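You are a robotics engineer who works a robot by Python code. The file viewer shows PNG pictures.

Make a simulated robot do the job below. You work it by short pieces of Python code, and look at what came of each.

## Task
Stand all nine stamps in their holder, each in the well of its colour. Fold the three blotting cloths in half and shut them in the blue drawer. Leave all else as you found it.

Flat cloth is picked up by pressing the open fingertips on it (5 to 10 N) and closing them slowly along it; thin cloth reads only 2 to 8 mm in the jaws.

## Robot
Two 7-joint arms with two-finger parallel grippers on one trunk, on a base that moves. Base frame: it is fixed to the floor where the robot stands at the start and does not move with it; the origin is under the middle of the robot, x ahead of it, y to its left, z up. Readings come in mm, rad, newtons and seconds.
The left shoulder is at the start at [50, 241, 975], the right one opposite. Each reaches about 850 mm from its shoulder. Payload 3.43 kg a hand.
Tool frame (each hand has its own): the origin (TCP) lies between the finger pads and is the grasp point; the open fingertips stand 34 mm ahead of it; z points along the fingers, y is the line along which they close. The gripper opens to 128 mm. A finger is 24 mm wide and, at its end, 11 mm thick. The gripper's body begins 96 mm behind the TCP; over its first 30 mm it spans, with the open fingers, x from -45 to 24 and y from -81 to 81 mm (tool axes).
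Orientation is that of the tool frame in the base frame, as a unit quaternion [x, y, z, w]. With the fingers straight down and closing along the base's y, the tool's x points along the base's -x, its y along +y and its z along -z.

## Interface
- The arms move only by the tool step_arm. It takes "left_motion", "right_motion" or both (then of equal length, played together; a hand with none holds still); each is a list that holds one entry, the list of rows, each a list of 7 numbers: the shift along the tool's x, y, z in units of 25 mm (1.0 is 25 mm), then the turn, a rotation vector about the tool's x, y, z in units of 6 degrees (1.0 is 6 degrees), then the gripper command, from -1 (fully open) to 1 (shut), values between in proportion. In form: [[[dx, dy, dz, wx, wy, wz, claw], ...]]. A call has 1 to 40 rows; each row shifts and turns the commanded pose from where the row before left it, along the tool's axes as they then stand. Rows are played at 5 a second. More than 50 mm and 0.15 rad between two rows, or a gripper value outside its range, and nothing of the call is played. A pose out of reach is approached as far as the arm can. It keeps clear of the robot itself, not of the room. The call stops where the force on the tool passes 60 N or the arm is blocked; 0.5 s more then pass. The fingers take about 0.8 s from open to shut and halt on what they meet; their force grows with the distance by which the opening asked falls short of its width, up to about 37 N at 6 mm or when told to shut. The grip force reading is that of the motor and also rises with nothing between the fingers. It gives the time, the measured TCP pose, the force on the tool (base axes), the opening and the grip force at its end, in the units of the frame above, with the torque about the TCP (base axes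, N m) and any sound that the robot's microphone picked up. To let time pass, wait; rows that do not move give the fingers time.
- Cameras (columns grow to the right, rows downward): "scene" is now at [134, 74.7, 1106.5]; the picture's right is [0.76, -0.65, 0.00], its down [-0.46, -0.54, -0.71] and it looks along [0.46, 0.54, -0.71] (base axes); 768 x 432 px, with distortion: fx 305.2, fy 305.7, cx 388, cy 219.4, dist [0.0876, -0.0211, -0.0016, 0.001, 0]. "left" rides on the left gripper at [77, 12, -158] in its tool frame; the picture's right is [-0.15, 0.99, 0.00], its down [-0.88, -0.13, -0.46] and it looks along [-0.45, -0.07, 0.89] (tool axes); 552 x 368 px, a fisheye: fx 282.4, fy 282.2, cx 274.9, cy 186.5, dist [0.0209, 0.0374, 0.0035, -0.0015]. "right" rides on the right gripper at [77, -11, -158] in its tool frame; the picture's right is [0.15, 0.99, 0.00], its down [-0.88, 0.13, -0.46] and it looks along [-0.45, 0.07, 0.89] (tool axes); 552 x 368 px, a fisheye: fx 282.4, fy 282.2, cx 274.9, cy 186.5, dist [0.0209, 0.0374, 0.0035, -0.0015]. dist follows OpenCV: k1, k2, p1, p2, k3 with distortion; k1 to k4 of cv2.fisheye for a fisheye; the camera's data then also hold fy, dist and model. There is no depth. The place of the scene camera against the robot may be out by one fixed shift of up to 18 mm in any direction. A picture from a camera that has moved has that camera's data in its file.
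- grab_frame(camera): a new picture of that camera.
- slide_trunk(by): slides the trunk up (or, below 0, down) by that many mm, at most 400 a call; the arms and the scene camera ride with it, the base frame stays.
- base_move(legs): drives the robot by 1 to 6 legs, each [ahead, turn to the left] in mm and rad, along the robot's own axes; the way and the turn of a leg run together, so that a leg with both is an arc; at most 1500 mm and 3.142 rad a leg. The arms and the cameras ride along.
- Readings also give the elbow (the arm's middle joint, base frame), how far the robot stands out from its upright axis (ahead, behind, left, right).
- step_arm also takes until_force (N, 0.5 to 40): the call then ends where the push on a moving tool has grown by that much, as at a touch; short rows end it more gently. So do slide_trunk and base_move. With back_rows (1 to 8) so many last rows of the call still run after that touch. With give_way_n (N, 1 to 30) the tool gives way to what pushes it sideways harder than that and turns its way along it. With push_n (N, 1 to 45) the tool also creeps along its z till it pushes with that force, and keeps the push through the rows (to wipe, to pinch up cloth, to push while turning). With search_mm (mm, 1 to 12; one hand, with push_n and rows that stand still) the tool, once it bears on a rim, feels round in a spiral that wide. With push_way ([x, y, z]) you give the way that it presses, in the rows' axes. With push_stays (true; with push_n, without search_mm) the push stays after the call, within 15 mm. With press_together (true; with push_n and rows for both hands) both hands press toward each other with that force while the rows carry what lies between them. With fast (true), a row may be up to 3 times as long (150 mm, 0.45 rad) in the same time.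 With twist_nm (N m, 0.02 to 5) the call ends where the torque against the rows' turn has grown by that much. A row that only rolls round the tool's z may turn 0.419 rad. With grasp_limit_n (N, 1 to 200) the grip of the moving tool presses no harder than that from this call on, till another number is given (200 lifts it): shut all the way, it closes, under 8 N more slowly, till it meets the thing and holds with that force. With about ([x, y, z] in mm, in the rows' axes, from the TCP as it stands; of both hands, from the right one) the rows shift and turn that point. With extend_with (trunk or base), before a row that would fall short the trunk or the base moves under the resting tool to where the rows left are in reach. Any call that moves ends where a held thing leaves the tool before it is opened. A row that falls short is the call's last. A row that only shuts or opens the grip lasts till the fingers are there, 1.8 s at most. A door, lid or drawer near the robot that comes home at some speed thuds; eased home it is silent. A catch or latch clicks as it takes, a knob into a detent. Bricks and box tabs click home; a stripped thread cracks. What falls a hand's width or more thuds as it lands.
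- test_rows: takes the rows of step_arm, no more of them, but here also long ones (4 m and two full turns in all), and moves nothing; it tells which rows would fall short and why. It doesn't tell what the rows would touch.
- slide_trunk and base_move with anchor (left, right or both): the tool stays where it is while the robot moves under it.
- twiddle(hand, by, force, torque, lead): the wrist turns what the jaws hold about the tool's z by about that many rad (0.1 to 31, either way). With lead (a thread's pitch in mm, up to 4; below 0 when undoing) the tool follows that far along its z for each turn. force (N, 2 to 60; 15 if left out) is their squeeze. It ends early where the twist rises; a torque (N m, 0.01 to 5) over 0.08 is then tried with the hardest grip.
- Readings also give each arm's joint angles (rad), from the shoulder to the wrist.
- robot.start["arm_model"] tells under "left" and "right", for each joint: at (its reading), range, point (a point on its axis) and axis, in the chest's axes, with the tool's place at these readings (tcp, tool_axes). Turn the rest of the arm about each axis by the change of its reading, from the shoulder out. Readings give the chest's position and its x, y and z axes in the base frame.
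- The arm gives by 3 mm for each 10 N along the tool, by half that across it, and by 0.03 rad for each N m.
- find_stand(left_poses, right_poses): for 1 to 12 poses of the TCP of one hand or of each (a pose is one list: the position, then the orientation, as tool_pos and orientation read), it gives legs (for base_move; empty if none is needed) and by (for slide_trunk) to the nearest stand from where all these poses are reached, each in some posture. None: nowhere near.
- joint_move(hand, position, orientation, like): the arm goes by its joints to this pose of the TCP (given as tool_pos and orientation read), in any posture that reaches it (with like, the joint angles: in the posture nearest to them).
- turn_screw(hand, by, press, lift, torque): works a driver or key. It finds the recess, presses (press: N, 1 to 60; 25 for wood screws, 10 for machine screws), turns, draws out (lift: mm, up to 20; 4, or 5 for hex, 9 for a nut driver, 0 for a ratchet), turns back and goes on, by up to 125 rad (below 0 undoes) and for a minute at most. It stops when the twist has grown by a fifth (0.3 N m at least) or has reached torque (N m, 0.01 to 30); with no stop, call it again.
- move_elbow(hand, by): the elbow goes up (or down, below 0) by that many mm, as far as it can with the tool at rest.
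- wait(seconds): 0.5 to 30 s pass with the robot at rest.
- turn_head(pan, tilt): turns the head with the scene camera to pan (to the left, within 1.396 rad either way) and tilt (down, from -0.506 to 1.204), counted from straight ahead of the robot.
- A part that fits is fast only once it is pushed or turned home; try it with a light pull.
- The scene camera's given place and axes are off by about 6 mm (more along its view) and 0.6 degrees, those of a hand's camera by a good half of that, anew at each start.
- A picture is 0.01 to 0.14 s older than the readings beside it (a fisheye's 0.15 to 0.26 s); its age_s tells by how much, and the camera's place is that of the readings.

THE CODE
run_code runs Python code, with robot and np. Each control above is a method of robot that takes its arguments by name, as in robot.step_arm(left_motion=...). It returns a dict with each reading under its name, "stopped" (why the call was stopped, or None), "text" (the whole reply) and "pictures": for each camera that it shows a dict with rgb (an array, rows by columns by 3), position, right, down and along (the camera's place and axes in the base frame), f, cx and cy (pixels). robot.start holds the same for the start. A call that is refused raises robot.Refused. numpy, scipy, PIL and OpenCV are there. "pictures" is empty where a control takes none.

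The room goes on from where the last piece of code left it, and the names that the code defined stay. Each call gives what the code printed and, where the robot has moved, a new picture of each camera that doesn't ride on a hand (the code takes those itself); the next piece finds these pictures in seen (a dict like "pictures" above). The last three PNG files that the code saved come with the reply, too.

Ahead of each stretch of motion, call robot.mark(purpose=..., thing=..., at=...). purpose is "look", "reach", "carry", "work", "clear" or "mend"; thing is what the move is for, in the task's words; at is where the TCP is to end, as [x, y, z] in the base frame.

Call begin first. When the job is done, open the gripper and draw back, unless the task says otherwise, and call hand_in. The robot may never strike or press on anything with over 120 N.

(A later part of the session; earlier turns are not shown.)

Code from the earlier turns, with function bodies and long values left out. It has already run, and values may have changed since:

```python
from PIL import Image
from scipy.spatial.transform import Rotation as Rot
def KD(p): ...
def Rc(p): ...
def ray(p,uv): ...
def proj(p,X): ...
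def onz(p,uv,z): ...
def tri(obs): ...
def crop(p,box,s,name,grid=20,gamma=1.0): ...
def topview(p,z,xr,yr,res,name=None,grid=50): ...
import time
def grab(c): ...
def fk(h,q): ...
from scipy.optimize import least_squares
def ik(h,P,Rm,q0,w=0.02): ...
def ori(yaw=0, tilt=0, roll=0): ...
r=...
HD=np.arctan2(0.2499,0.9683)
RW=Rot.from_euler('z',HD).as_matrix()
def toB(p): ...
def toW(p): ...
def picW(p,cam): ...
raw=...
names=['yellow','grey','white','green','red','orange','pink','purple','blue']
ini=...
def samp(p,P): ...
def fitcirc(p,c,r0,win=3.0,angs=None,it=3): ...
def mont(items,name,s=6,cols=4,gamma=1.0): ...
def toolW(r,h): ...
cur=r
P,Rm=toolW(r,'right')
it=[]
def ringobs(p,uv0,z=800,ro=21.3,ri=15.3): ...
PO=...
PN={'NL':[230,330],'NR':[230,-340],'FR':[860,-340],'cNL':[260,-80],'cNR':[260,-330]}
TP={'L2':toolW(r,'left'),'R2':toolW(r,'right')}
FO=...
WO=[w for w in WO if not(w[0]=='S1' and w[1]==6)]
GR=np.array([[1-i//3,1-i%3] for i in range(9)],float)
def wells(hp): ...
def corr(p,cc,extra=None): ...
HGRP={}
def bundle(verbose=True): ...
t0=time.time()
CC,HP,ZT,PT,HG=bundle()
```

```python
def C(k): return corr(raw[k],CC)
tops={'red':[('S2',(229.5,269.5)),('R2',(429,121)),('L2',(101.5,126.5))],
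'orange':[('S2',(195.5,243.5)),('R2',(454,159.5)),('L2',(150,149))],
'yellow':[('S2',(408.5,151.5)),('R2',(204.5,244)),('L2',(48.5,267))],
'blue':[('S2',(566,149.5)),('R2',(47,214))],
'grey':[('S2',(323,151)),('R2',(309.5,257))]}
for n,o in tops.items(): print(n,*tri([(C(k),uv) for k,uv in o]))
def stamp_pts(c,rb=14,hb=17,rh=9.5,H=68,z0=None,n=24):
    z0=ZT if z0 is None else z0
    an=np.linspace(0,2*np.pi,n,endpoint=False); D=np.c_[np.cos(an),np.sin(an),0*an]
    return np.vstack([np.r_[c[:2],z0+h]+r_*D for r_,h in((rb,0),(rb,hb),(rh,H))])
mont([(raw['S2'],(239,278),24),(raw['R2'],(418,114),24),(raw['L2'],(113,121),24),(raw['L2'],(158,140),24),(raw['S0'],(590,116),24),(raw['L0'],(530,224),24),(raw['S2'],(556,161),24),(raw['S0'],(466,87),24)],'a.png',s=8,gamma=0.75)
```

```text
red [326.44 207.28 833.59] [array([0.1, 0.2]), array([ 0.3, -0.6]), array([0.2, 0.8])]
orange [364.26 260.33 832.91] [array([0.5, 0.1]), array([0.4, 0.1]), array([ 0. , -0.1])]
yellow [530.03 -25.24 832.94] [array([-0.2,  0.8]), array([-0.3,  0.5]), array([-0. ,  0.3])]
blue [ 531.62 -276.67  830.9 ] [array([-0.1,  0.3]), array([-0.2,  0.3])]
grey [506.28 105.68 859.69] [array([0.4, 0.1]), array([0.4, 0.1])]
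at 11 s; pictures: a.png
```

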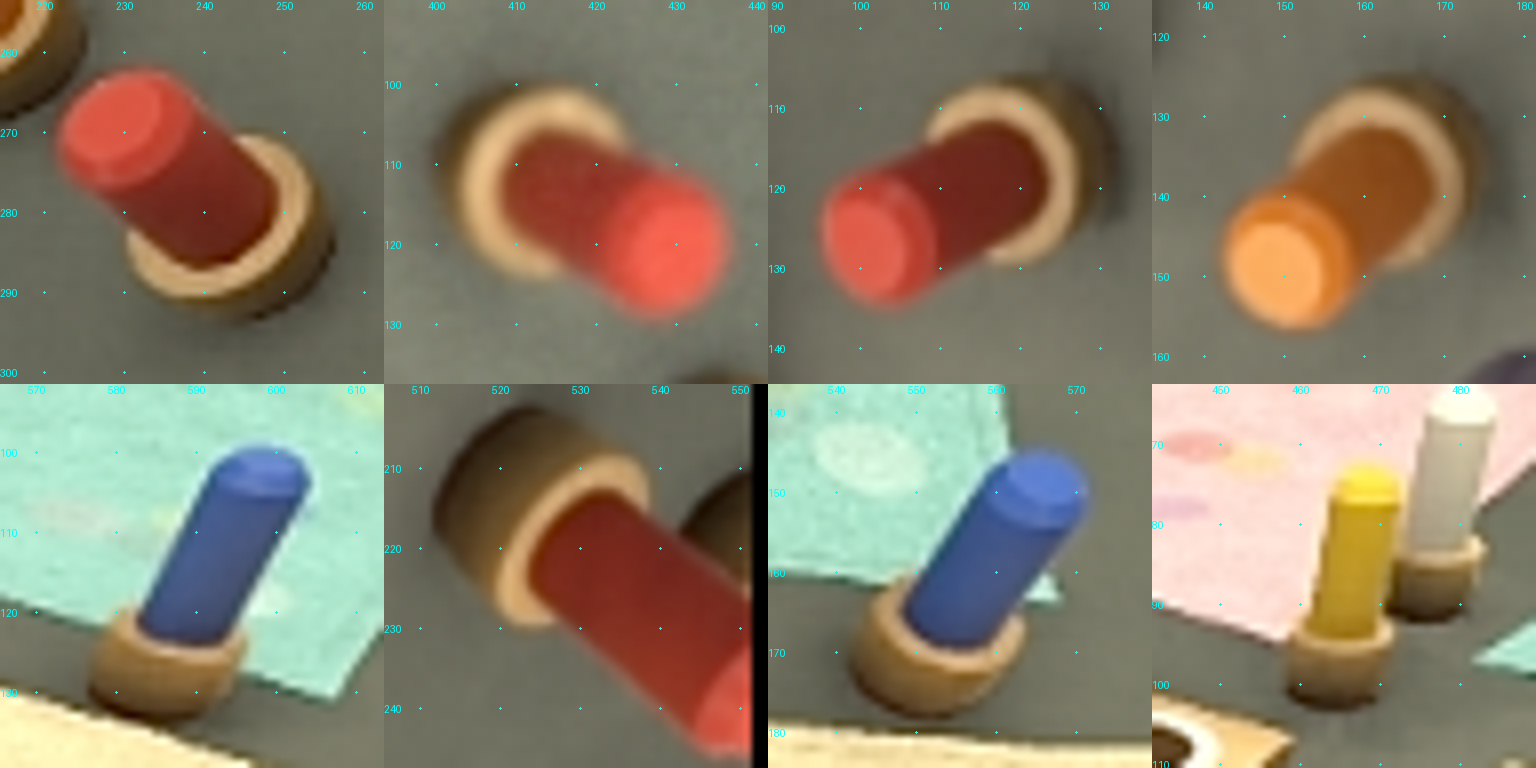

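```python
for n,k,angs in (('red','R2',np.arange(130,380,6)),('red','L2',np.arange(10,260,6)),('red','S2',np.arange(150,400,6))):
    for z in (789,791,793):
        c,rr,e=fitcirc(C(k),[326.4,207.3,z],13.5,2,angs=angs); print(n,k,z,c,round(rr,2),round(e,2))
it=[]
for n,k in (('red','S2'),('red','R2'),('red','L2'),('orange','L2'),('blue','S0'),('red','L0'),('blue','S2'),('yellow','S0')):
    X=tri([(C(kk),uv) for kk,uv in tops[n]])[0]
    p=C(k)
    if k[1]=='0': p['position']=p['position']+[-.5,2.76,0]
    uv=proj(p,np.vstack([stamp_pts(X,13.5,14,9,54),stamp_pts(X,7,57,9,14)[24:]]))
    it.append((p,uv.mean(0),24,uv))
mont(it,'a.png',s=8,gamma=0.75)
```

```text
red R2 789 [327.44 210.68 789.  ] 14.75 0.09
red R2 791 [327.22 209.58 791.  ] 14.67 0.09
red R2 793 [326.99 208.47 793.  ] 14.58 0.09
red L2 789 [326.65 203.64 789.  ] 14.23 0.11
red L2 791 [326.43 204.68 791.  ] 14.29 0.13
red L2 793 [326.2  205.88 793.  ] 14.26 0.14
red S2 789 [328.83 209.81 789.  ] 13.26 0.36
red S2 791 [328.8  209.53 791.  ] 14.1 0.15
red S2 793 [328.34 209.11 793.  ] 14.49 0.16
at 11 s; pictures: a.png
```

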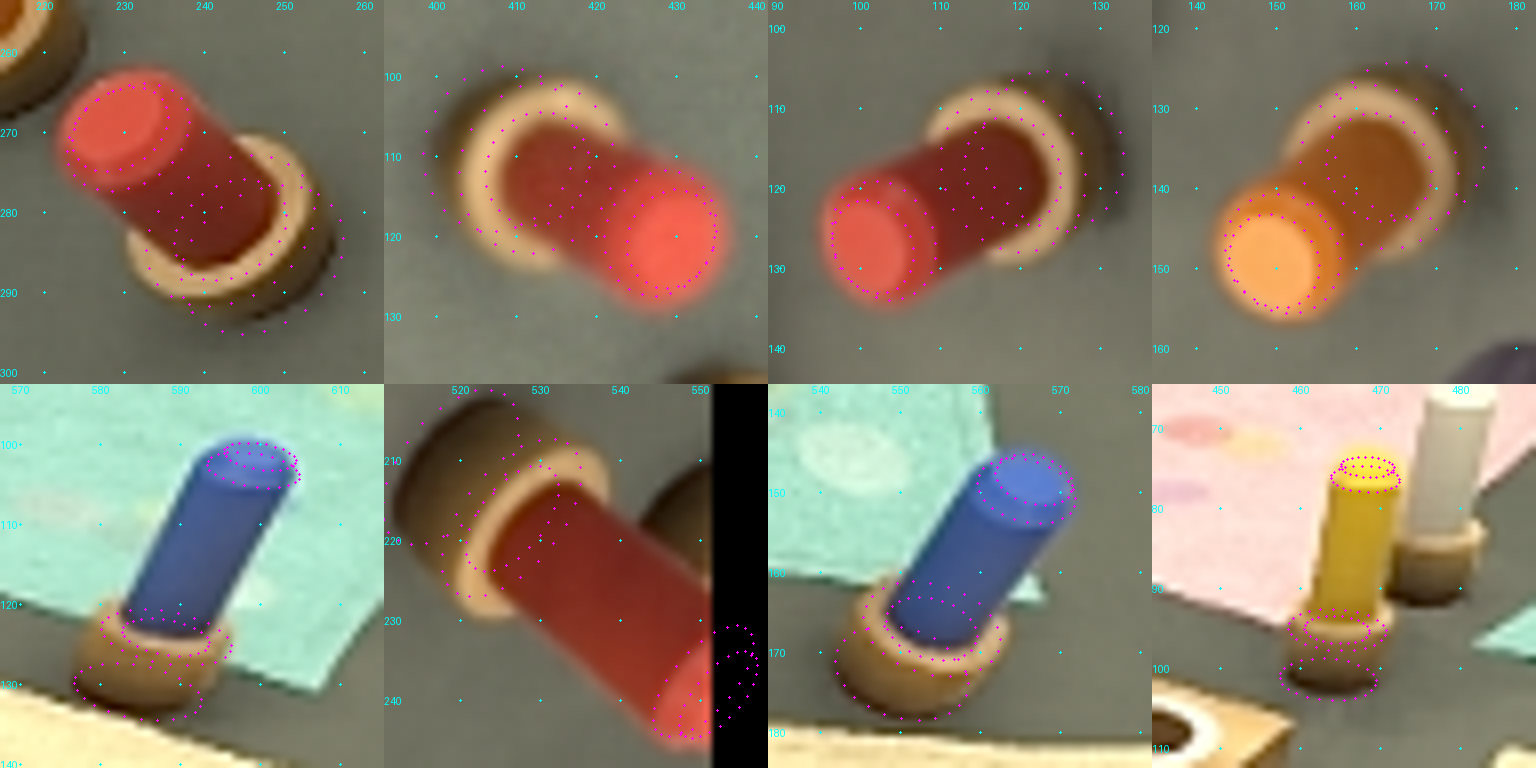

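```python
from scipy.spatial.transform import Slerp
GRIP={'left':-1.,'right':-1.}
def g_of(w): return float(np.clip(1-2*w/128,-1,1))
def pose(h): return toolW(cur,h)
def dense(P0,R0,wps,rad=40):
    # wps: list of (P,R or None, width or None); rounded polyline, returns dense P, R, leg fraction
    Ps=[np.array(P0,float)]+[np.array(w[0],float) for w in wps]; Rs=[R0]
    for w in wps: Rs.append(Rs[-1] if len(w)<2 or w[1] is None else w[1])
    Ls=[max(np.linalg.norm(Ps[i+1]-Ps[i]),Rot.from_matrix(Rs[i].T@Rs[i+1]).magnitude()*250,1e-3) for i in range(len(wps))]
    S=np.r_[0,np.cumsum(Ls)]; s=np.linspace(0,S[-1],max(50,int(S[-1]*2)))
    Ps=np.array(Ps); lin=lambda s:np.stack([np.interp(s,S,Ps[:,k]) for k in range(3)],-1)
    P=lin(s)
    for i in range(1,len(wps)):
        d=min(rad,Ls[i-1]*(0.8 if i==1 else .5),Ls[i]*(0.8 if i==len(wps)-1 else .5)); m=np.abs(s-S[i])<d; t=((s[m]-S[i]+d)/(2*d))[:,None]
        P[m]=(1-t)**2*lin(S[i]-d)+2*t*(1-t)*Ps[i]+t**2*lin(S[i]+d)
    return s,S,P,Slerp(S,Rot.from_matrix(np.array(Rs)))
def plan(h,wps,v=36,n=None,rad=40,start=None,ease=True):
    P0,R0=pose(h) if start is None else start
    s,S,P,sl=dense(P0,R0,wps,rad); L=S[-1]
    if n is None: n=int(np.ceil(L/v))+(2 if ease and L>v*0.6 else 0)
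    n=max(n,1); w=np.ones(n)
    if ease and n>=4: w[0]=w[-1]=0.35; w[1]=w[-2]=0.75
    elif ease and n==3: w[0]=w[-1]=0.6
    f=np.minimum(np.cumsum(w)/w.sum()*L,L)
    gs=[GRIP[h]]
    for wp in wps: gs.append(gs[-1] if len(wp)<3 or wp[2] is None else g_of(wp[2]))
    return [(np.array([np.interp(x,s,P[:,k]) for k in range(3)]),sl(x).as_matrix(),float(np.interp(x,S,gs))) for x in f]
def torows(h,seq,start=None):
    P,Rm=pose(h) if start is None else start; rows=[]
    for p,Rn,g in seq:
        rows.append([*map(float,Rm.T@(p-P)/25),*map(float,np.degrees(Rot.from_matrix(Rm.T@Rn).as_rotvec())/6),float(g)]); P,Rm=p,Rn
    return rows
def show(hs=('left','right')):
    print('t',cur['clock'],'stopped',cur['stopped'],'chest',toW(cur['chest position']))
    for h in hs:
        P,Rm=pose(h); print(h,P,'z',Rm[:,2].round(3),'F',np.array(cur[h+'_contact_force'])@RW,'w',cur[h+'_width'],cur[h+'_gripper_force'],'q',np.array(cur[h+'_joint angles']),'elb',toW(cur[h+'_elbow']))
    known=('clock','left_','right_','trunk travel','robot x','stands out','chest','head pan')
    for l in cur['text'].split('\n'):
        if not l.startswith(known): print('  >',l)
def run(seqs,**kw):
    global cur
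    a={h+'_motion':[torows(h,s)] for h,s in seqs.items()}
    cur=robot.step_arm(**a,**kw)
    for h,s in seqs.items(): GRIP[h]=s[-1][2]
    show(list(seqs)); return cur
def test(seqs):
    t=robot.test_rows(**{h+'_motion':[torows(h,s)] for h,s in seqs.items()}); print(t['text']); return t
def hold(h,w,n=1,start=None):
    P,Rm=pose(h) if start is None else start; return [(P,Rm,g_of(w))]*n
def mark(purpose,thing,P): robot.mark(purpose=purpose,thing=thing,at=[round(float(x),1) for x in toB(P)])
def shot(cam):
    p=picW(grab(cam),cam); p['hd']=np.arctan2(*(np.array(cur['chest axes'][0])@RW)[1::-1])
    if cam!='scene': p['tool']=pose(cam)
    return p
ST={'yellow':np.array([530.,-25.2]),'red':np.array([326.5,207.3]),'orange':np.array([364.3,260.3]),'blue':np.array([531.6,-276.7])}
s=plan('right',[([500,-14,915],ori(-50),50),([530,-25.2,882],ori(-60),44)])
t=test({'right':s}); print(len(s))
mark('reach','yellow stamp',[530,-25.2,834])
run({'right':s})
raw['R3']=shot('right'); raw['S3']=shot('scene')
crop(raw['R3'],(0,0,552,368),2,'a.png',grid=40); crop(raw['S3'],(140,40,700,380),2,'b.png',grid=40)
```

```text
every row is in reach
10
t 14.0 stopped None chest [  -0.1     0.02 1100.5 ]
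right [530.   -25.66 881.4 ] z [ 0.  0. -1.] F [-1.35  0.76  0.4 ] w 45.1 0.1 q [ 1.57  0.17 -1.51  1.2  -1.59  1.62 -1.06] elb [ 358.86 -272.63 1101.  ]
  > right joints allow a turn about the tool's z of: [4.014, -1.92]
at 14 s; pictures: scene, a.png, b.png
```

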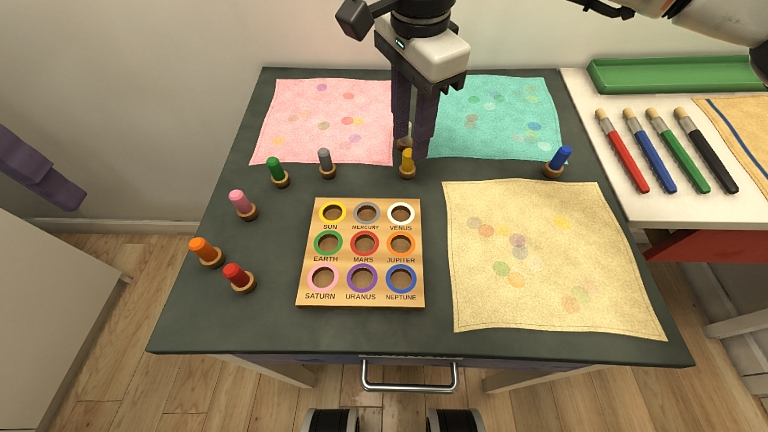

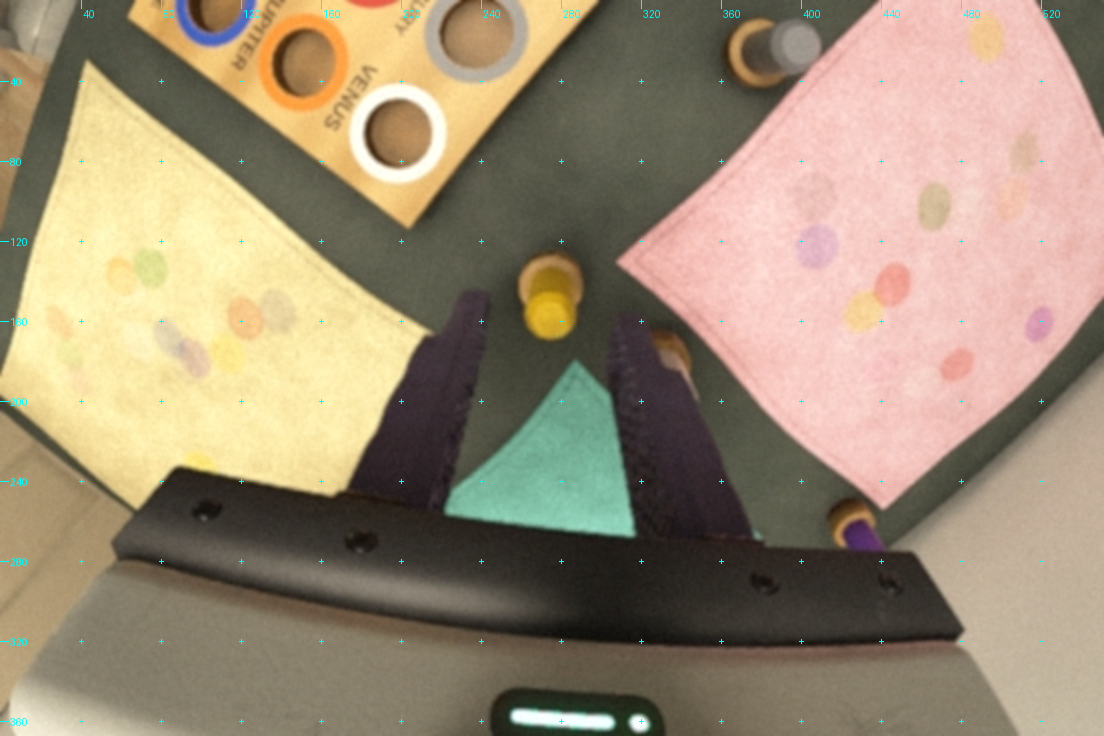

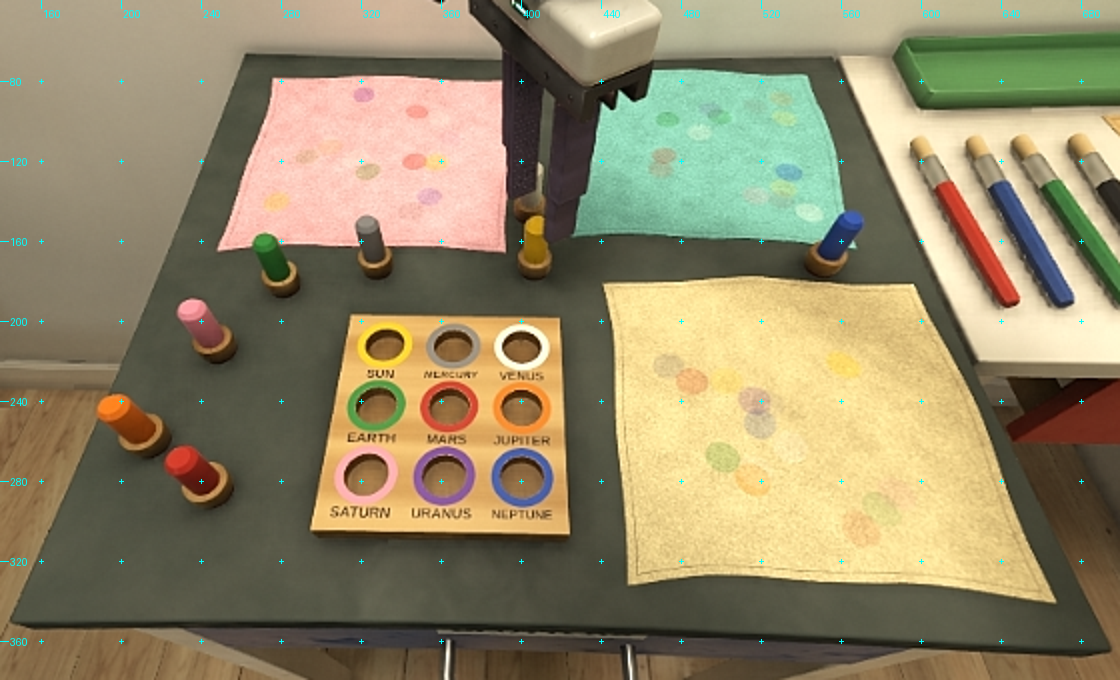

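```python
def addwells(k,idx,hp=None,verbose=True):
    p=C(k); W=wells(HP if hp is None else hp); out=[]
    for i in idx:
        c1,r1,e1=fitcirc(p,W[i],21.2,2.5); c2,r2,e2=fitcirc(p,W[i],14.9,2.5)
        w1,w2=1/(e1+.1)**2,1/(e2+.1)**2; c=(c1*w1+c2*w2)/(w1+w2)
        if verbose: print(k,names[i],(c1-W[i])[:2],(c2-W[i])[:2],'r %.1f %.1f e %.2f %.2f'%(r1,r2,e1,e2))
        out.append((k,i,proj(p,c)))
    return out
def findstamp(p,xy,z0=None,span=115,v=True):
    z0=ZT if z0 is None else z0
    d=p['position'][:2]-xy; a=np.degrees(np.arctan2(d[1],d[0])); angs=np.arange(a-span,a+span,5)
    c,rr,e=fitcirc(p,[*xy,z0+17.5],14.2,2.5,angs=angs)
    c2,r2,e2=fitcirc(p,c,9.5,1.5,angs=np.arange(a-80,a+80,5))
    if v: print('foot',c,round(rr,2),round(e,2),' handle',c2[:2],round(r2,2),round(e2,2))
    return c[:2]
def stamp_uv(p,xy,z0=None):
    z0=ZT if z0 is None else z0
    an=np.linspace(0,2*np.pi,20,endpoint=False); D=np.c_[np.cos(an),np.sin(an),0*an]
    return proj(p,np.vstack([np.r_[xy[:2],z0+h]+r_*D for r_,h in((14.2,17.5),(9.5,53.5),(6.5,57))]))
WO+=addwells('R3',[1,2,5])
CC,HP,ZT,PT,HG=bundle(False)
y=findstamp(C('R3'),ST['yellow'])
pS=C('S3')
for n,uv in (('grey',(323.5,150.5)),('green',(272,159.5)),('pink',(235.5,193.5))):
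    ST[n]=onz(pS,uv,834)[:2]; print(n,ST[n])
ST['white']=onz(C('S2'),(405,122.5),834)[:2]; print(ST['white'])
ST['purple']=onz(C('R3'),(425.5,261),794.5)[:2]; print(ST['purple'], onz(C('S1'),(496.5,92),834))
findstamp(C('R3'),ST['grey']);findstamp(C('R2'),ST['grey']);findstamp(C('R2'),ST['green'])
it=[]
for k,xy in (('R3',y),('R3',ST['grey']),('R3',ST['white']),('R3',ST['purple'])):
    uv=stamp_uv(C(k),xy); it.append((C(k),uv.mean(0),30,uv))
mont(it,'a.png',s=6)
```

```text
R3 grey [ 1.05 -0.53] [ 1.37 -0.55] r 21.3 15.2 e 0.08 0.13
R3 white [ 0.93 -0.42] [ 1.17 -0.23] r 21.5 15.0 e 0.07 0.04
R3 orange [ 1.3  -0.24] [ 1.8  -0.01] r 21.2 14.9 e 0.09 0.08
scene [-0.26  0.13  0.38] [-5.32 -3.73 11.73]
left [-0.18  0.41  0.12] [0.72 2.34 2.58]
right [ 0.03  0.02 -0.41] [ 0.66 -1.55  0.73]
shift [ 6.38  3.57 -7.86] odo [-0.82  2.3  -0.22] holder [382.88  43.57 795.29  -1.47  53.95] sd [0.5  0.44 1.08 0.   0.11] zt 776.2194803378833 1.1378543803624224 fw [11.09 33.87] cost 17.882637190869623 [array([0., 0., 0.])]
{'NL': array([245.68, 309.75, 776.22]), 'NR': array([ 228.16, -355.08,  776.22]), 'FR': array([ 833.26, -370.76,  776.22]), 'cNL': array([260.27, -75.69, 778.22]), 'cNR': array([ 253.71, -336.72,  778.22])}
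foot [531.14 -26.41 793.72] 14.61 0.12  handle [531.01 -25.98] 9.37 0.1
grey [533.28 112.68]
green [513.1  191.46]
pink [445.71 230.72]
[599.46 -22.27]
[775.76 -23.57] [778.6  -27.53 834.  ]
foot [533.03 113.79 793.72] 14.44 0.06  handle [533.09 113.84] 9.71 0.03
foot [532.1  113.51 793.72] 14.35 0.12  handle [533.02 113.8 ] 9.15 0.11
foot [511.94 192.34 793.72] 14.88 0.15  handle [512.65 192.67] 9.21 0.07
at 14 s; pictures: a.png
```

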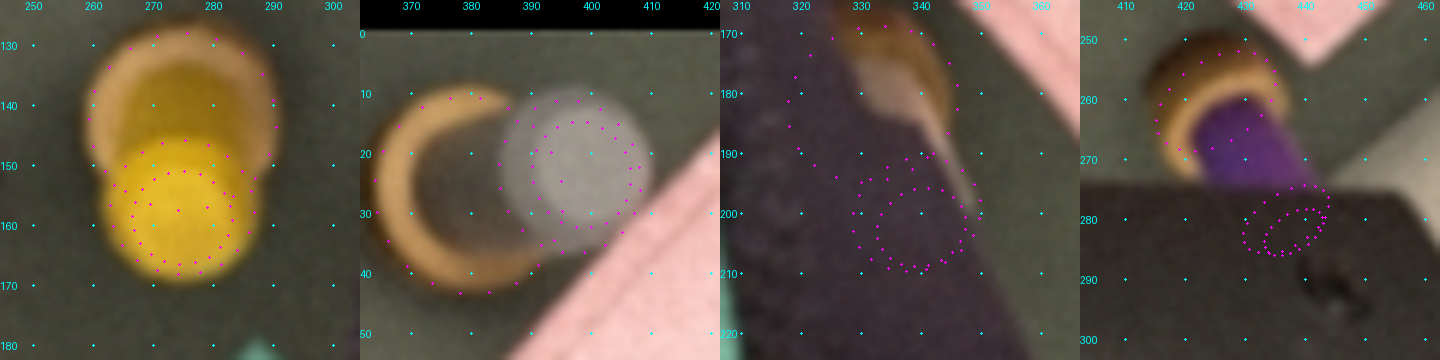

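```python
def pick(h,xy,z=834,Rm=None,w=38,off=None):
    Rm=pose(h)[1] if Rm is None else Rm
    P=np.r_[xy,z]+(0 if off is None else off)
    s=plan(h,[(P,Rm,w)],v=22)
    run({h:s})
    run({h:hold(h,0,1)},grasp_limit_n=20)
Rm=ori(-60)
pick('right',[531.0,-26.2],Rm=Rm)
GP=pose('right'); 
W=wells(HP)
if 14<cur['right_width']<22:
    mark('carry','yellow stamp',np.r_[W[0,:2],838])
    P=GP[0]
    s=plan('right',[(P+[0,0,42],Rm),(np.r_[W[0,:2],876],Rm),(np.r_[W[0,:2],860],Rm)],v=30,rad=25)
    run({'right':s})
raw['R4']=shot('right'); S=shot('scene')
crop(raw['R4'],(120,20,440,300),4,'a.png',grid=20); crop(S,(270,120,450,310),5,'b.png',grid=20)
```

```text
t 15.3 stopped None chest [   0.     0.  1100.6]
right [530.66 -25.93 833.9 ] z [ 0.  0. -1.] F [-1.04  0.37  0.6 ] w 38.8 0.0 q [ 1.5   0.16 -1.55  1.19 -1.64  1.55 -1.07] elb [ 357.89 -272.38 1078.  ]
  > right joints allow a turn about the tool's z of: [4.014, -1.92]
t 16.7 stopped None chest [   0.     0.  1100.5]
right [530.63 -26.03 833.9 ] z [ 0.  0. -1.] F [-0.99  0.57  0.6 ] w 18.9 17.5 q [ 1.5   0.16 -1.55  1.19 -1.64  1.55 -1.07] elb [ 357.89 -272.38 1078.  ]
  > right joints allow a turn about the tool's z of: [4.014, -1.92]
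t 19.1 stopped None chest [   0.     0.  1100.6]
right [438.43  96.91 860.  ] z [-0. -0. -1.] F [-0.96  1.49  0.5 ] w 18.9 17.1 q [ 1.54 -0.09 -1.54  1.27 -1.61  1.59 -0.73] elb [ 356.8  -192.57 1090.  ]
  > right joints allow a turn about the tool's z of: [3.665, -2.269]
at 19 s; pictures: scene, a.png, b.png
```

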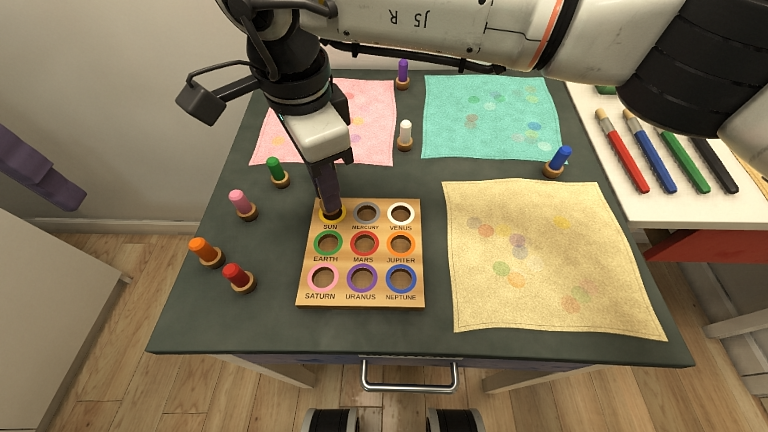

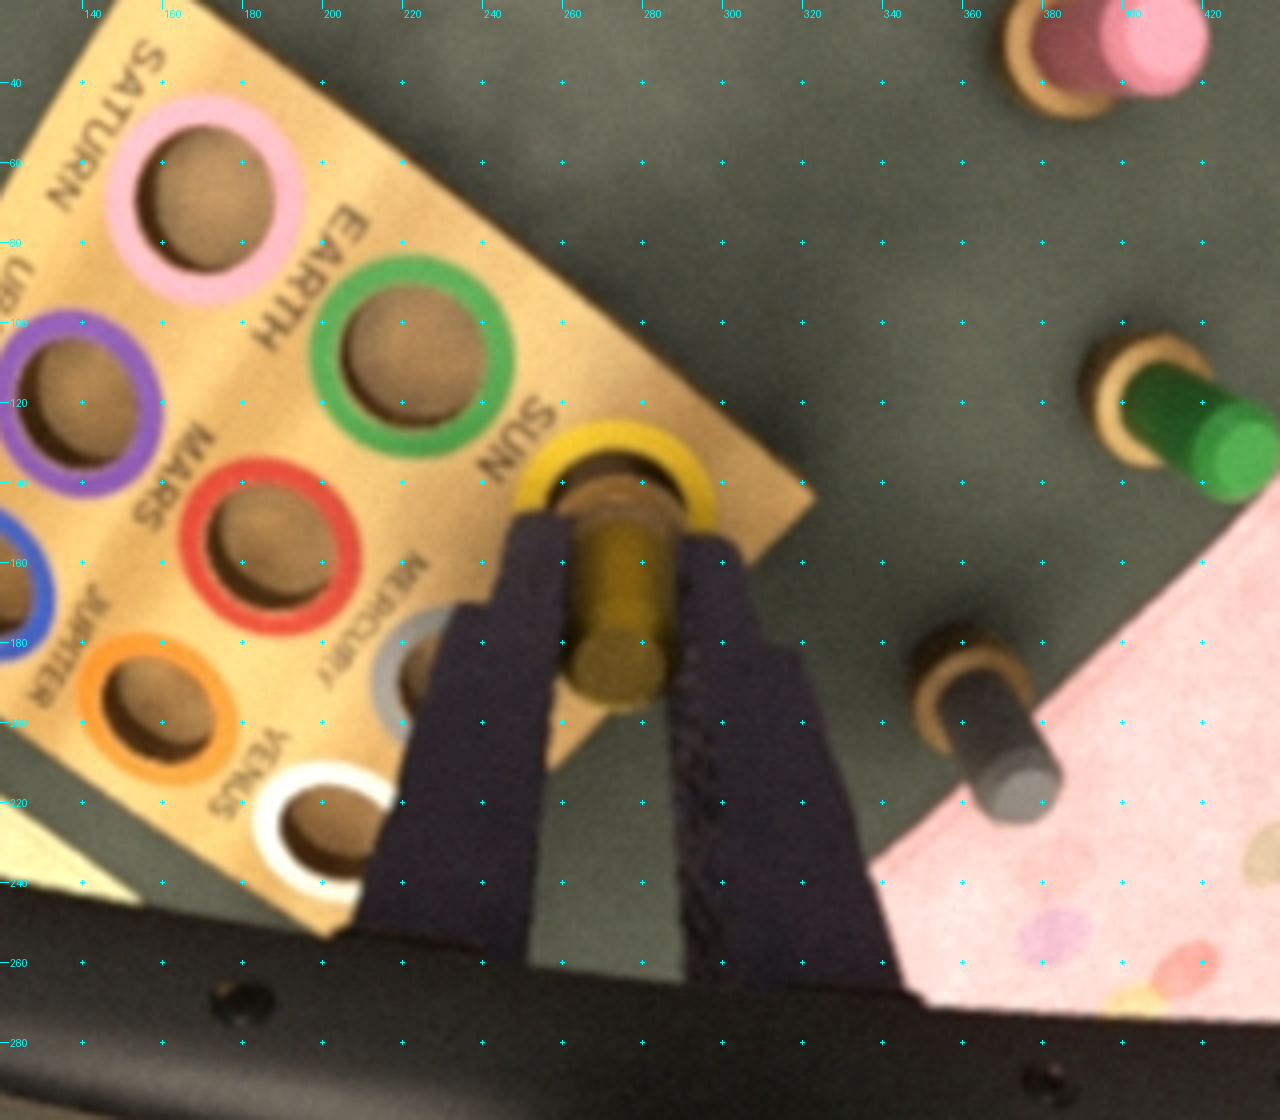

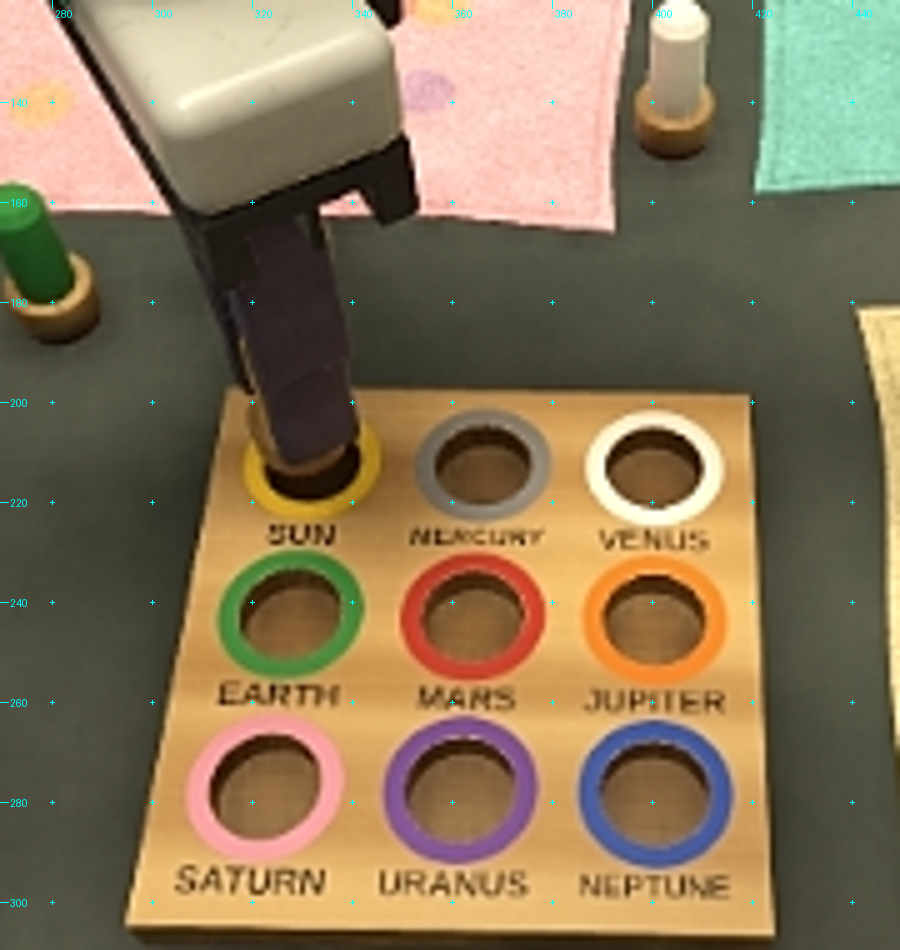

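```python
WO+=addwells('R4',[2,3,4,5,6,7])
CC,HP,ZT,PT,HG=bundle(False)
def localholder(p,idx,hp=None,v=True):
    hp=HP.copy() if hp is None else hp.copy(); W=wells(hp); cs=[]
    for i in idx:
        c1,r1,e1=fitcirc(p,W[i],21.2,2.5); c2,r2,e2=fitcirc(p,W[i],14.9,2.5)
        w1,w2=1/(e1+.1)**2,1/(e2+.1)**2; cs.append(((c1*w1+c2*w2)/(w1+w2))[:2])
    cs=np.array(cs)
    s=least_squares(lambda x:np.r_[(wells(hp+[x[0],x[1],0,x[2],0])[idx,:2]-cs).ravel(),x[2]*10],[0,0,0],loss='soft_l1',f_scale=0.3)
    if v: print('holder shift',s.x*[1,1,57.3],'res',np.abs(s.fun).max())
    return hp+[s.x[0],s.x[1],0,s.x[2],0]
def heldcheck(p,xy,z0,well,name='a.png'):
    an=np.linspace(0,2*np.pi,30,endpoint=False); D=np.c_[np.cos(an),np.sin(an),0*an]
    uv=np.vstack([stamp_uv(p,xy,z0),proj(p,well+15*D),proj(p,well+21.2*D)])
    mont([(p,uv.mean(0),40),(p,uv.mean(0),40,uv)],name,s=9,gamma=0.55)
p=C('R4'); hp=localholder(p,[2,3,4,5,6,7]); print(wells(hp)[0])
P=pose('right')[0]; z0=ZT+P[2]-GP[0][2]
xy=findstamp(p,P[:2],z0,span=50)
print(fitcirc(p,[*P[:2],z0+57],6.5,1.5), fitcirc(p,[*P[:2],z0+53.5],9.5,1.5))
for n in('pink','green','grey'): ST[n]=findstamp(p,ST[n],span=100 if n!='pink' else 60)
heldcheck(p,P[:2]+[.3,-.2],z0,wells(hp)[0])
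```

```text
R4 white [-1.47  2.07] [-1.93  2.32] r 21.7 14.4 e 0.13 0.19
R4 green [-0.76  0.76] [-0.68  1.36] r 21.0 15.1 e 0.05 0.10
R4 red [-0.8   1.42] [-0.67  2.07] r 20.9 14.8 e 0.04 0.10
R4 orange [-0.84  1.94] [-0.75  2.52] r 21.1 14.6 e 0.11 0.10
R4 pink [-0.26  0.62] [0.06 0.91] r 21.3 15.0 e 0.09 0.05
R4 purple [-0.2   1.28] [0.07 1.82] r 21.0 14.7 e 0.04 0.08
scene [-0.29  0.14  0.38] [-5.3  -3.81 11.95]
left [-0.16  0.42  0.14] [0.69 2.37 2.7 ]
right [-0.01 -0.05 -0.45] [ 0.99 -1.64  0.43]
shift [ 6.31  3.66 -7.72] odo [-1.3   2.18 -0.43] holder [382.66  43.55 794.79  -1.48  53.97] sd [0.44 0.41 1.06 0.   0.11] zt 775.8352241131937 1.1265868441283065 fw [11.1  33.88] cost 24.97529318446789 [array([0., 0., 0.])]
{'NL': array([245.41, 309.85, 775.84]), 'NR': array([ 227.84, -355.42,  775.84]), 'FR': array([ 832.65, -370.95,  775.84]), 'cNL': array([259.91, -75.77, 777.84]), 'cNR': array([ 253.35, -337.09,  777.84])}
holder shift [-0.51  1.15 -0.01] res 0.7318581976747396
[437.51  97.24 794.79]
foot [437.94  98.44 819.44] 16.58 0.16  handle [439.18  95.63] 10.62 0.16
(array([439.44,  95.53, 858.94]), np.float64(7.4724481217304355), np.float64(0.29894529202124387)) (array([439.22,  96.27, 855.44]), np.float64(9.818766364238892), np.float64(0.3636922768508777))
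foot [443.72 231.2  793.34] 14.18 0.03  handle [443.95 231.41] 9.72 0.02
foot [512.69 190.02 793.34] 12.38 0.34  handle [510.26 192.02] 9.51 0.03
foot [534.92 112.08 793.34] 13.98 0.41  handle [531.84 113.69] 9.74 0.14
at 19 s; pictures: a.png
```

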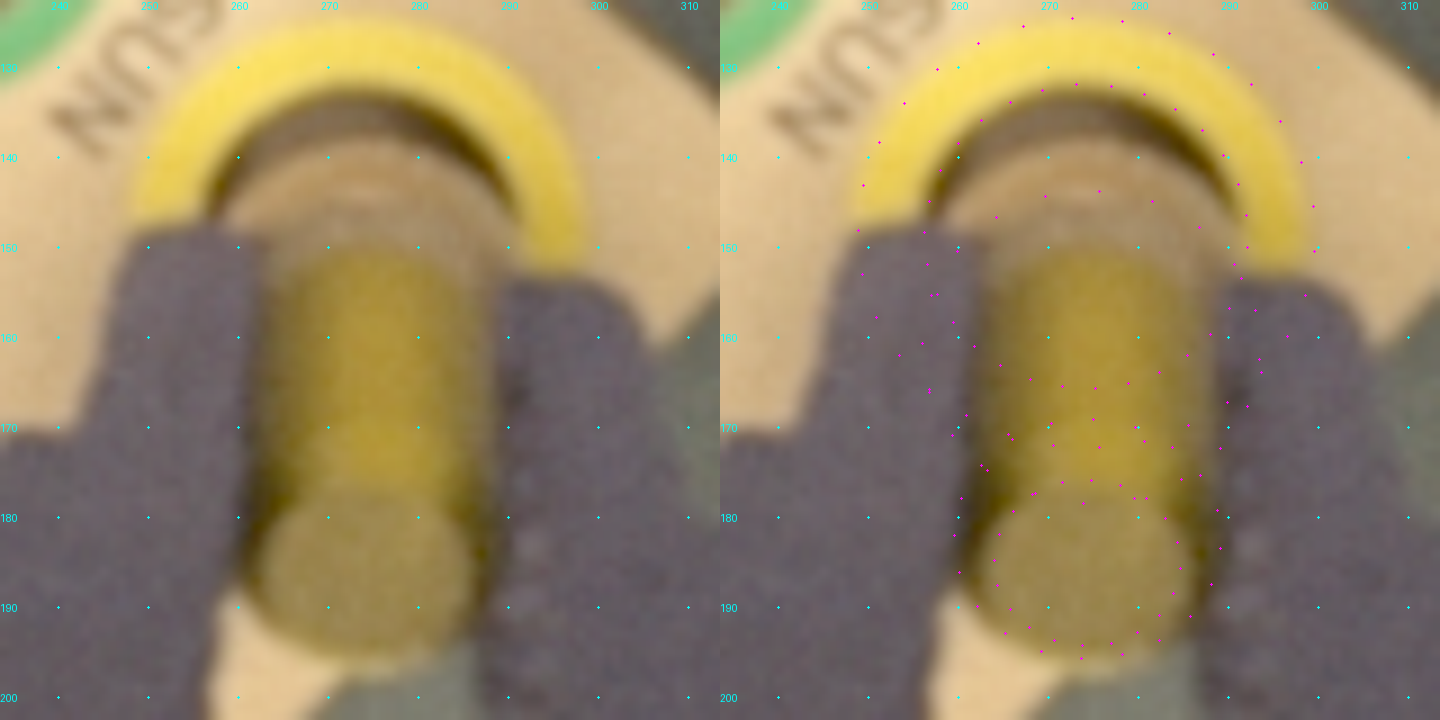

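```python
def localholder(p,idx,hp=None,v=True,arc=None):
    hp=HP.copy() if hp is None else hp.copy(); W=wells(hp); uv=[]
    for i in idx:
        c1,r1,e1=fitcirc(p,W[i],21.2,2.5); c2,r2,e2=fitcirc(p,W[i],14.9,2.5)
        w1,w2=1/(e1+.1)**2,1/(e2+.1)**2; uv.append(proj(p,(c1*w1+c2*w2)/(w1+w2)))
    uv=np.array(uv)
    s=least_squares(lambda x:np.r_[(proj(p,wells(hp+[*x,0])[idx]).reshape(-1,2)-uv).ravel()/.3,x[2]/1.5,x[3]/.03],[0,0,0,0],loss='soft_l1')
    if v: print('holder shift',s.x*[1,1,1,57.3],'res px',np.abs(s.fun[:-2]).max()*.3)
    return hp+[*s.x,0]
def arcfit(p,c,r,span=55,win=2.0):
    # known radius; arc facing the camera
    c=np.array(c,float); d=p['position'][:2]-c[:2]; a=np.arctan2(d[1],d[0]); an=a+np.radians(np.arange(-span,span+1,4)); D=np.c_[np.cos(an),np.sin(an),0*an]
    for k in range(3):
        rs=np.arange(r-win-1,r+win+1.01,0.2); v=samp(p,c+D[:,None,:]*rs[None,:,None])
        g=np.linalg.norm(v[:,10:]-v[:,:-10],axis=-1); rr=rs[5:-5]
        g2=np.clip(g-0.7*g.max(1,keepdims=True),0,None); re=(g2*rr).sum(1)/(g2.sum(1)+1e-9)
        pts=c[:2]+D[:,:2]*re[:,None]
        s=least_squares(lambda x:np.linalg.norm(pts-x,axis=1)-r,c[:2],loss='cauchy',f_scale=.3); c[:2]=s.x
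    return c,round(float(np.median(np.abs(s.fun))),2)
hp=localholder(p,[2,3,4,5,6,7]); w0=wells(hp)[0]; print(w0,arcfit(p,w0,21.1,75),arcfit(p,w0,14.9,70))
print('handle base',arcfit(p,[*P[:2],z0+17.5],9.6,50),'foot low',arcfit(p,[*P[:2],z0+3],14.2,50))
print('tool',P)
```

```text
holder shift [-0.66  0.16 -1.89 -0.04] res px 0.1571388488567607
[437.38  96.22 792.9 ] (array([437.1 ,  96.45, 792.9 ]), 0.11) (array([437.17,  96.49, 792.9 ]), 0.05)
handle base (array([438.77,  96.63, 819.44]), 0.16) foot low (array([438.58,  96.38, 804.94]), 0.1)
tool [438.43  96.91 860.  ]
at 19 s; pictures: none, as the robot has not moved
```

```python
def lower(h,dxy,ztarget,f=7):
    P,Rm=pose(h); P1=P+[dxy[0],dxy[1],-2.5]; g=GRIP[h]
    n=int(np.ceil((P1[2]-ztarget)/4.5))
    s=[(P1,Rm,g)]+[(np.r_[P1[:2],z],Rm,g) for z in np.linspace(P1[2],ztarget,n+1)[1:]]
    return run({h:s},until_force=f)
lower('right',[-1.3,0.1],833)
p=shot('right'); S=shot('scene')
crop(p,(200,90,350,230),6,'a.png',grid=20,gamma=.6); crop(S,(270,120,450,310),5,'b.png',grid=20)
```

```text
t 21.2 stopped stopped in row 7 (right hand): the force on the tool changed by as much as was asked; the commanded pose now lies on the row's line, as far along as the tool got chest [  -0.12   -0.07 1100.4 ]
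right [437.12  96.63 839.8 ] z [ 0. -0. -1.] F [-1.29 -1.01  0.9 ] w 18.9 17.8 q [ 1.5  -0.09 -1.57  1.27 -1.64  1.56 -0.73] elb [ 355.83 -192.32 1080.  ]
  > right joints allow a turn about the tool's z of: [3.665, -2.269]
  > stopped in row 7 (right hand): the force on the tool changed by as much as was asked; the commanded pose now lies on the row's line, as far along as the tool got
at 21 s; pictures: scene, a.png, b.png
```

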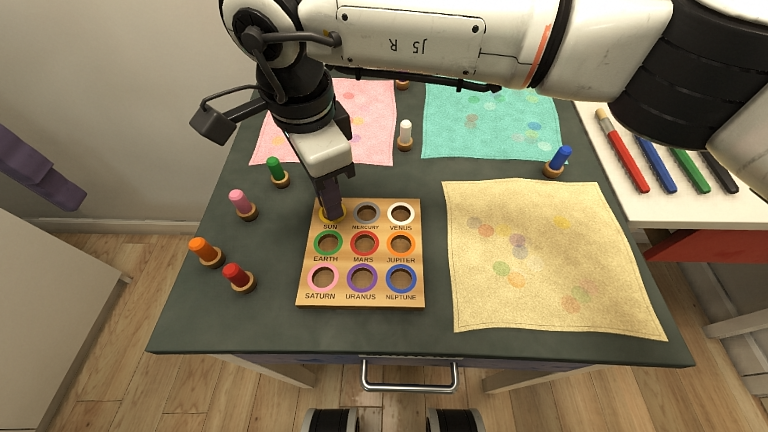

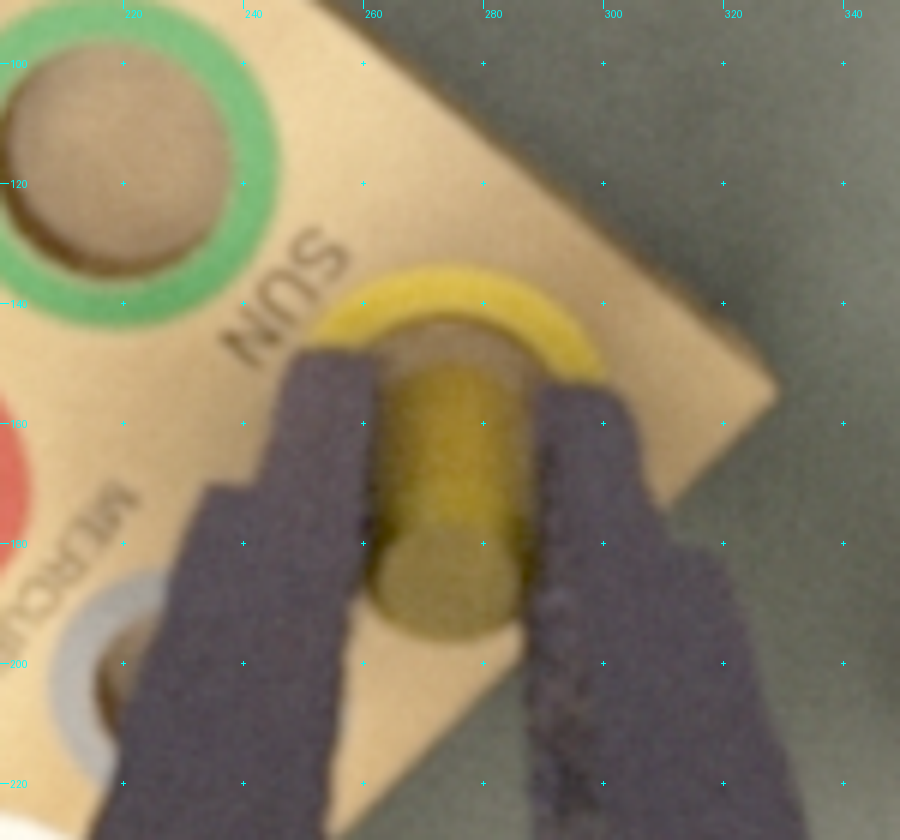

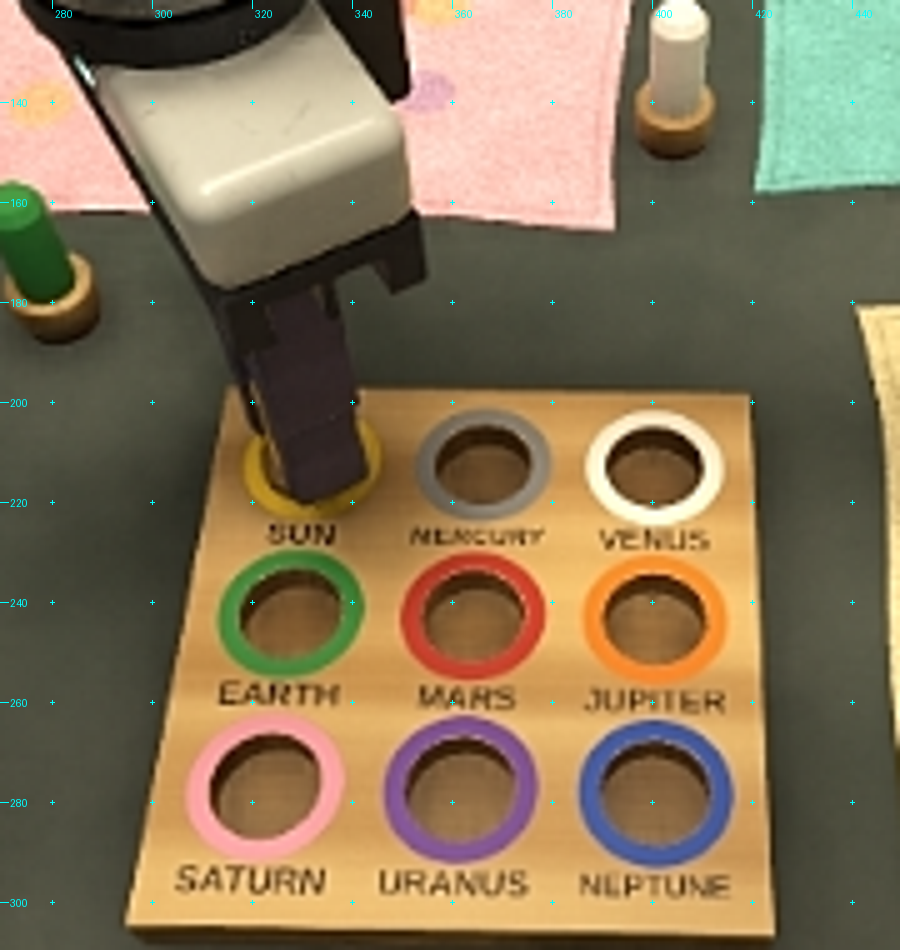

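```python
raw['R5']=p; WO+=addwells('R5',[2,3,4,5,6,7],verbose=False); CC,HP,ZT,PT,HG=bundle(False)
def letgo(h,thing,w=36):
    mark('clear',thing,pose(h)[0]); run({h:hold(h,w,1)})
letgo('right','yellow stamp')
P,Rm=pose('right')
s=plan('right',[(P+[0,0,56],Rm,38),(np.r_[ST['white'],896],ori(-110),44),(np.r_[ST['white'],880],ori(-110),44)],rad=22)
test({'right':s})
mark('reach','white stamp',np.r_[ST['white'],834])
run({'right':s})
raw['R6']=shot('right'); S=shot('scene')
crop(raw['R6'],(0,0,552,368),2,'a.png',grid=40); crop(S,(270,120,450,310),5,'b.png',grid=20)
y=findstamp(C('R6'),ST['white'])
uv=stamp_uv(C('R6'),y); mont([(C('R6'),uv.mean(0),30,uv)],'c.png',s=8)
```

```text
scene [-0.29  0.14  0.39] [-5.28 -3.91 12.18]
left [-0.15  0.42  0.14] [0.7  2.39 2.61]
right [-0.01  0.01 -0.45] [ 0.77 -1.68  0.38]
shift [ 6.04  3.67 -7.53] odo [-1.14  2.15 -0.51] holder [382.49  43.47 795.15  -1.49  53.93] sd [0.41 0.39 1.03 0.   0.11] zt 776.104994167232 1.107450263583782 fw [11.1  33.88] cost 41.60424704732094 [array([0., 0., 0.])]
{'NL': array([245.38, 309.69, 776.1 ]), 'NR': array([ 227.76, -355.32,  776.1 ]), 'FR': array([ 832.36, -370.87,  776.1 ]), 'cNL': array([259.86, -75.75, 778.1 ]), 'cNR': array([ 253.27, -336.9 ,  778.1 ])}
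t 21.8 stopped None chest [   0.     0.  1100.5]
right [437.02  96.66 839.7 ] z [ 0.  0. -1.] F [-1.58 -0.52  0.1 ] w 35.7 0.0 q [ 1.5  -0.09 -1.57  1.27 -1.64  1.56 -0.73] elb [ 355.83 -192.32 1080.  ]
  > right joints allow a turn about the tool's z of: [3.665, -2.269]
every row is in reach
t 24.5 stopped None chest [  -0.1     0.02 1100.6 ]
right [599.13 -22.33 879.1 ] z [-0. -0. -1.] F [ 0.51 -0.03  2.1 ] w 42.7 0.0 q [ 1.58 -0.07 -1.52  0.64 -1.6   1.61 -0.52] elb [ 357.95 -200.1  1105.  ]
  > right joints allow a turn about the tool's z of: [3.491, -2.443]
foot [598.37 -20.66 793.6 ] 14.15 0.17  handle [597.45 -24.39] 10.13 0.04
at 24 s; pictures: scene, a.png, b.png, c.png
```

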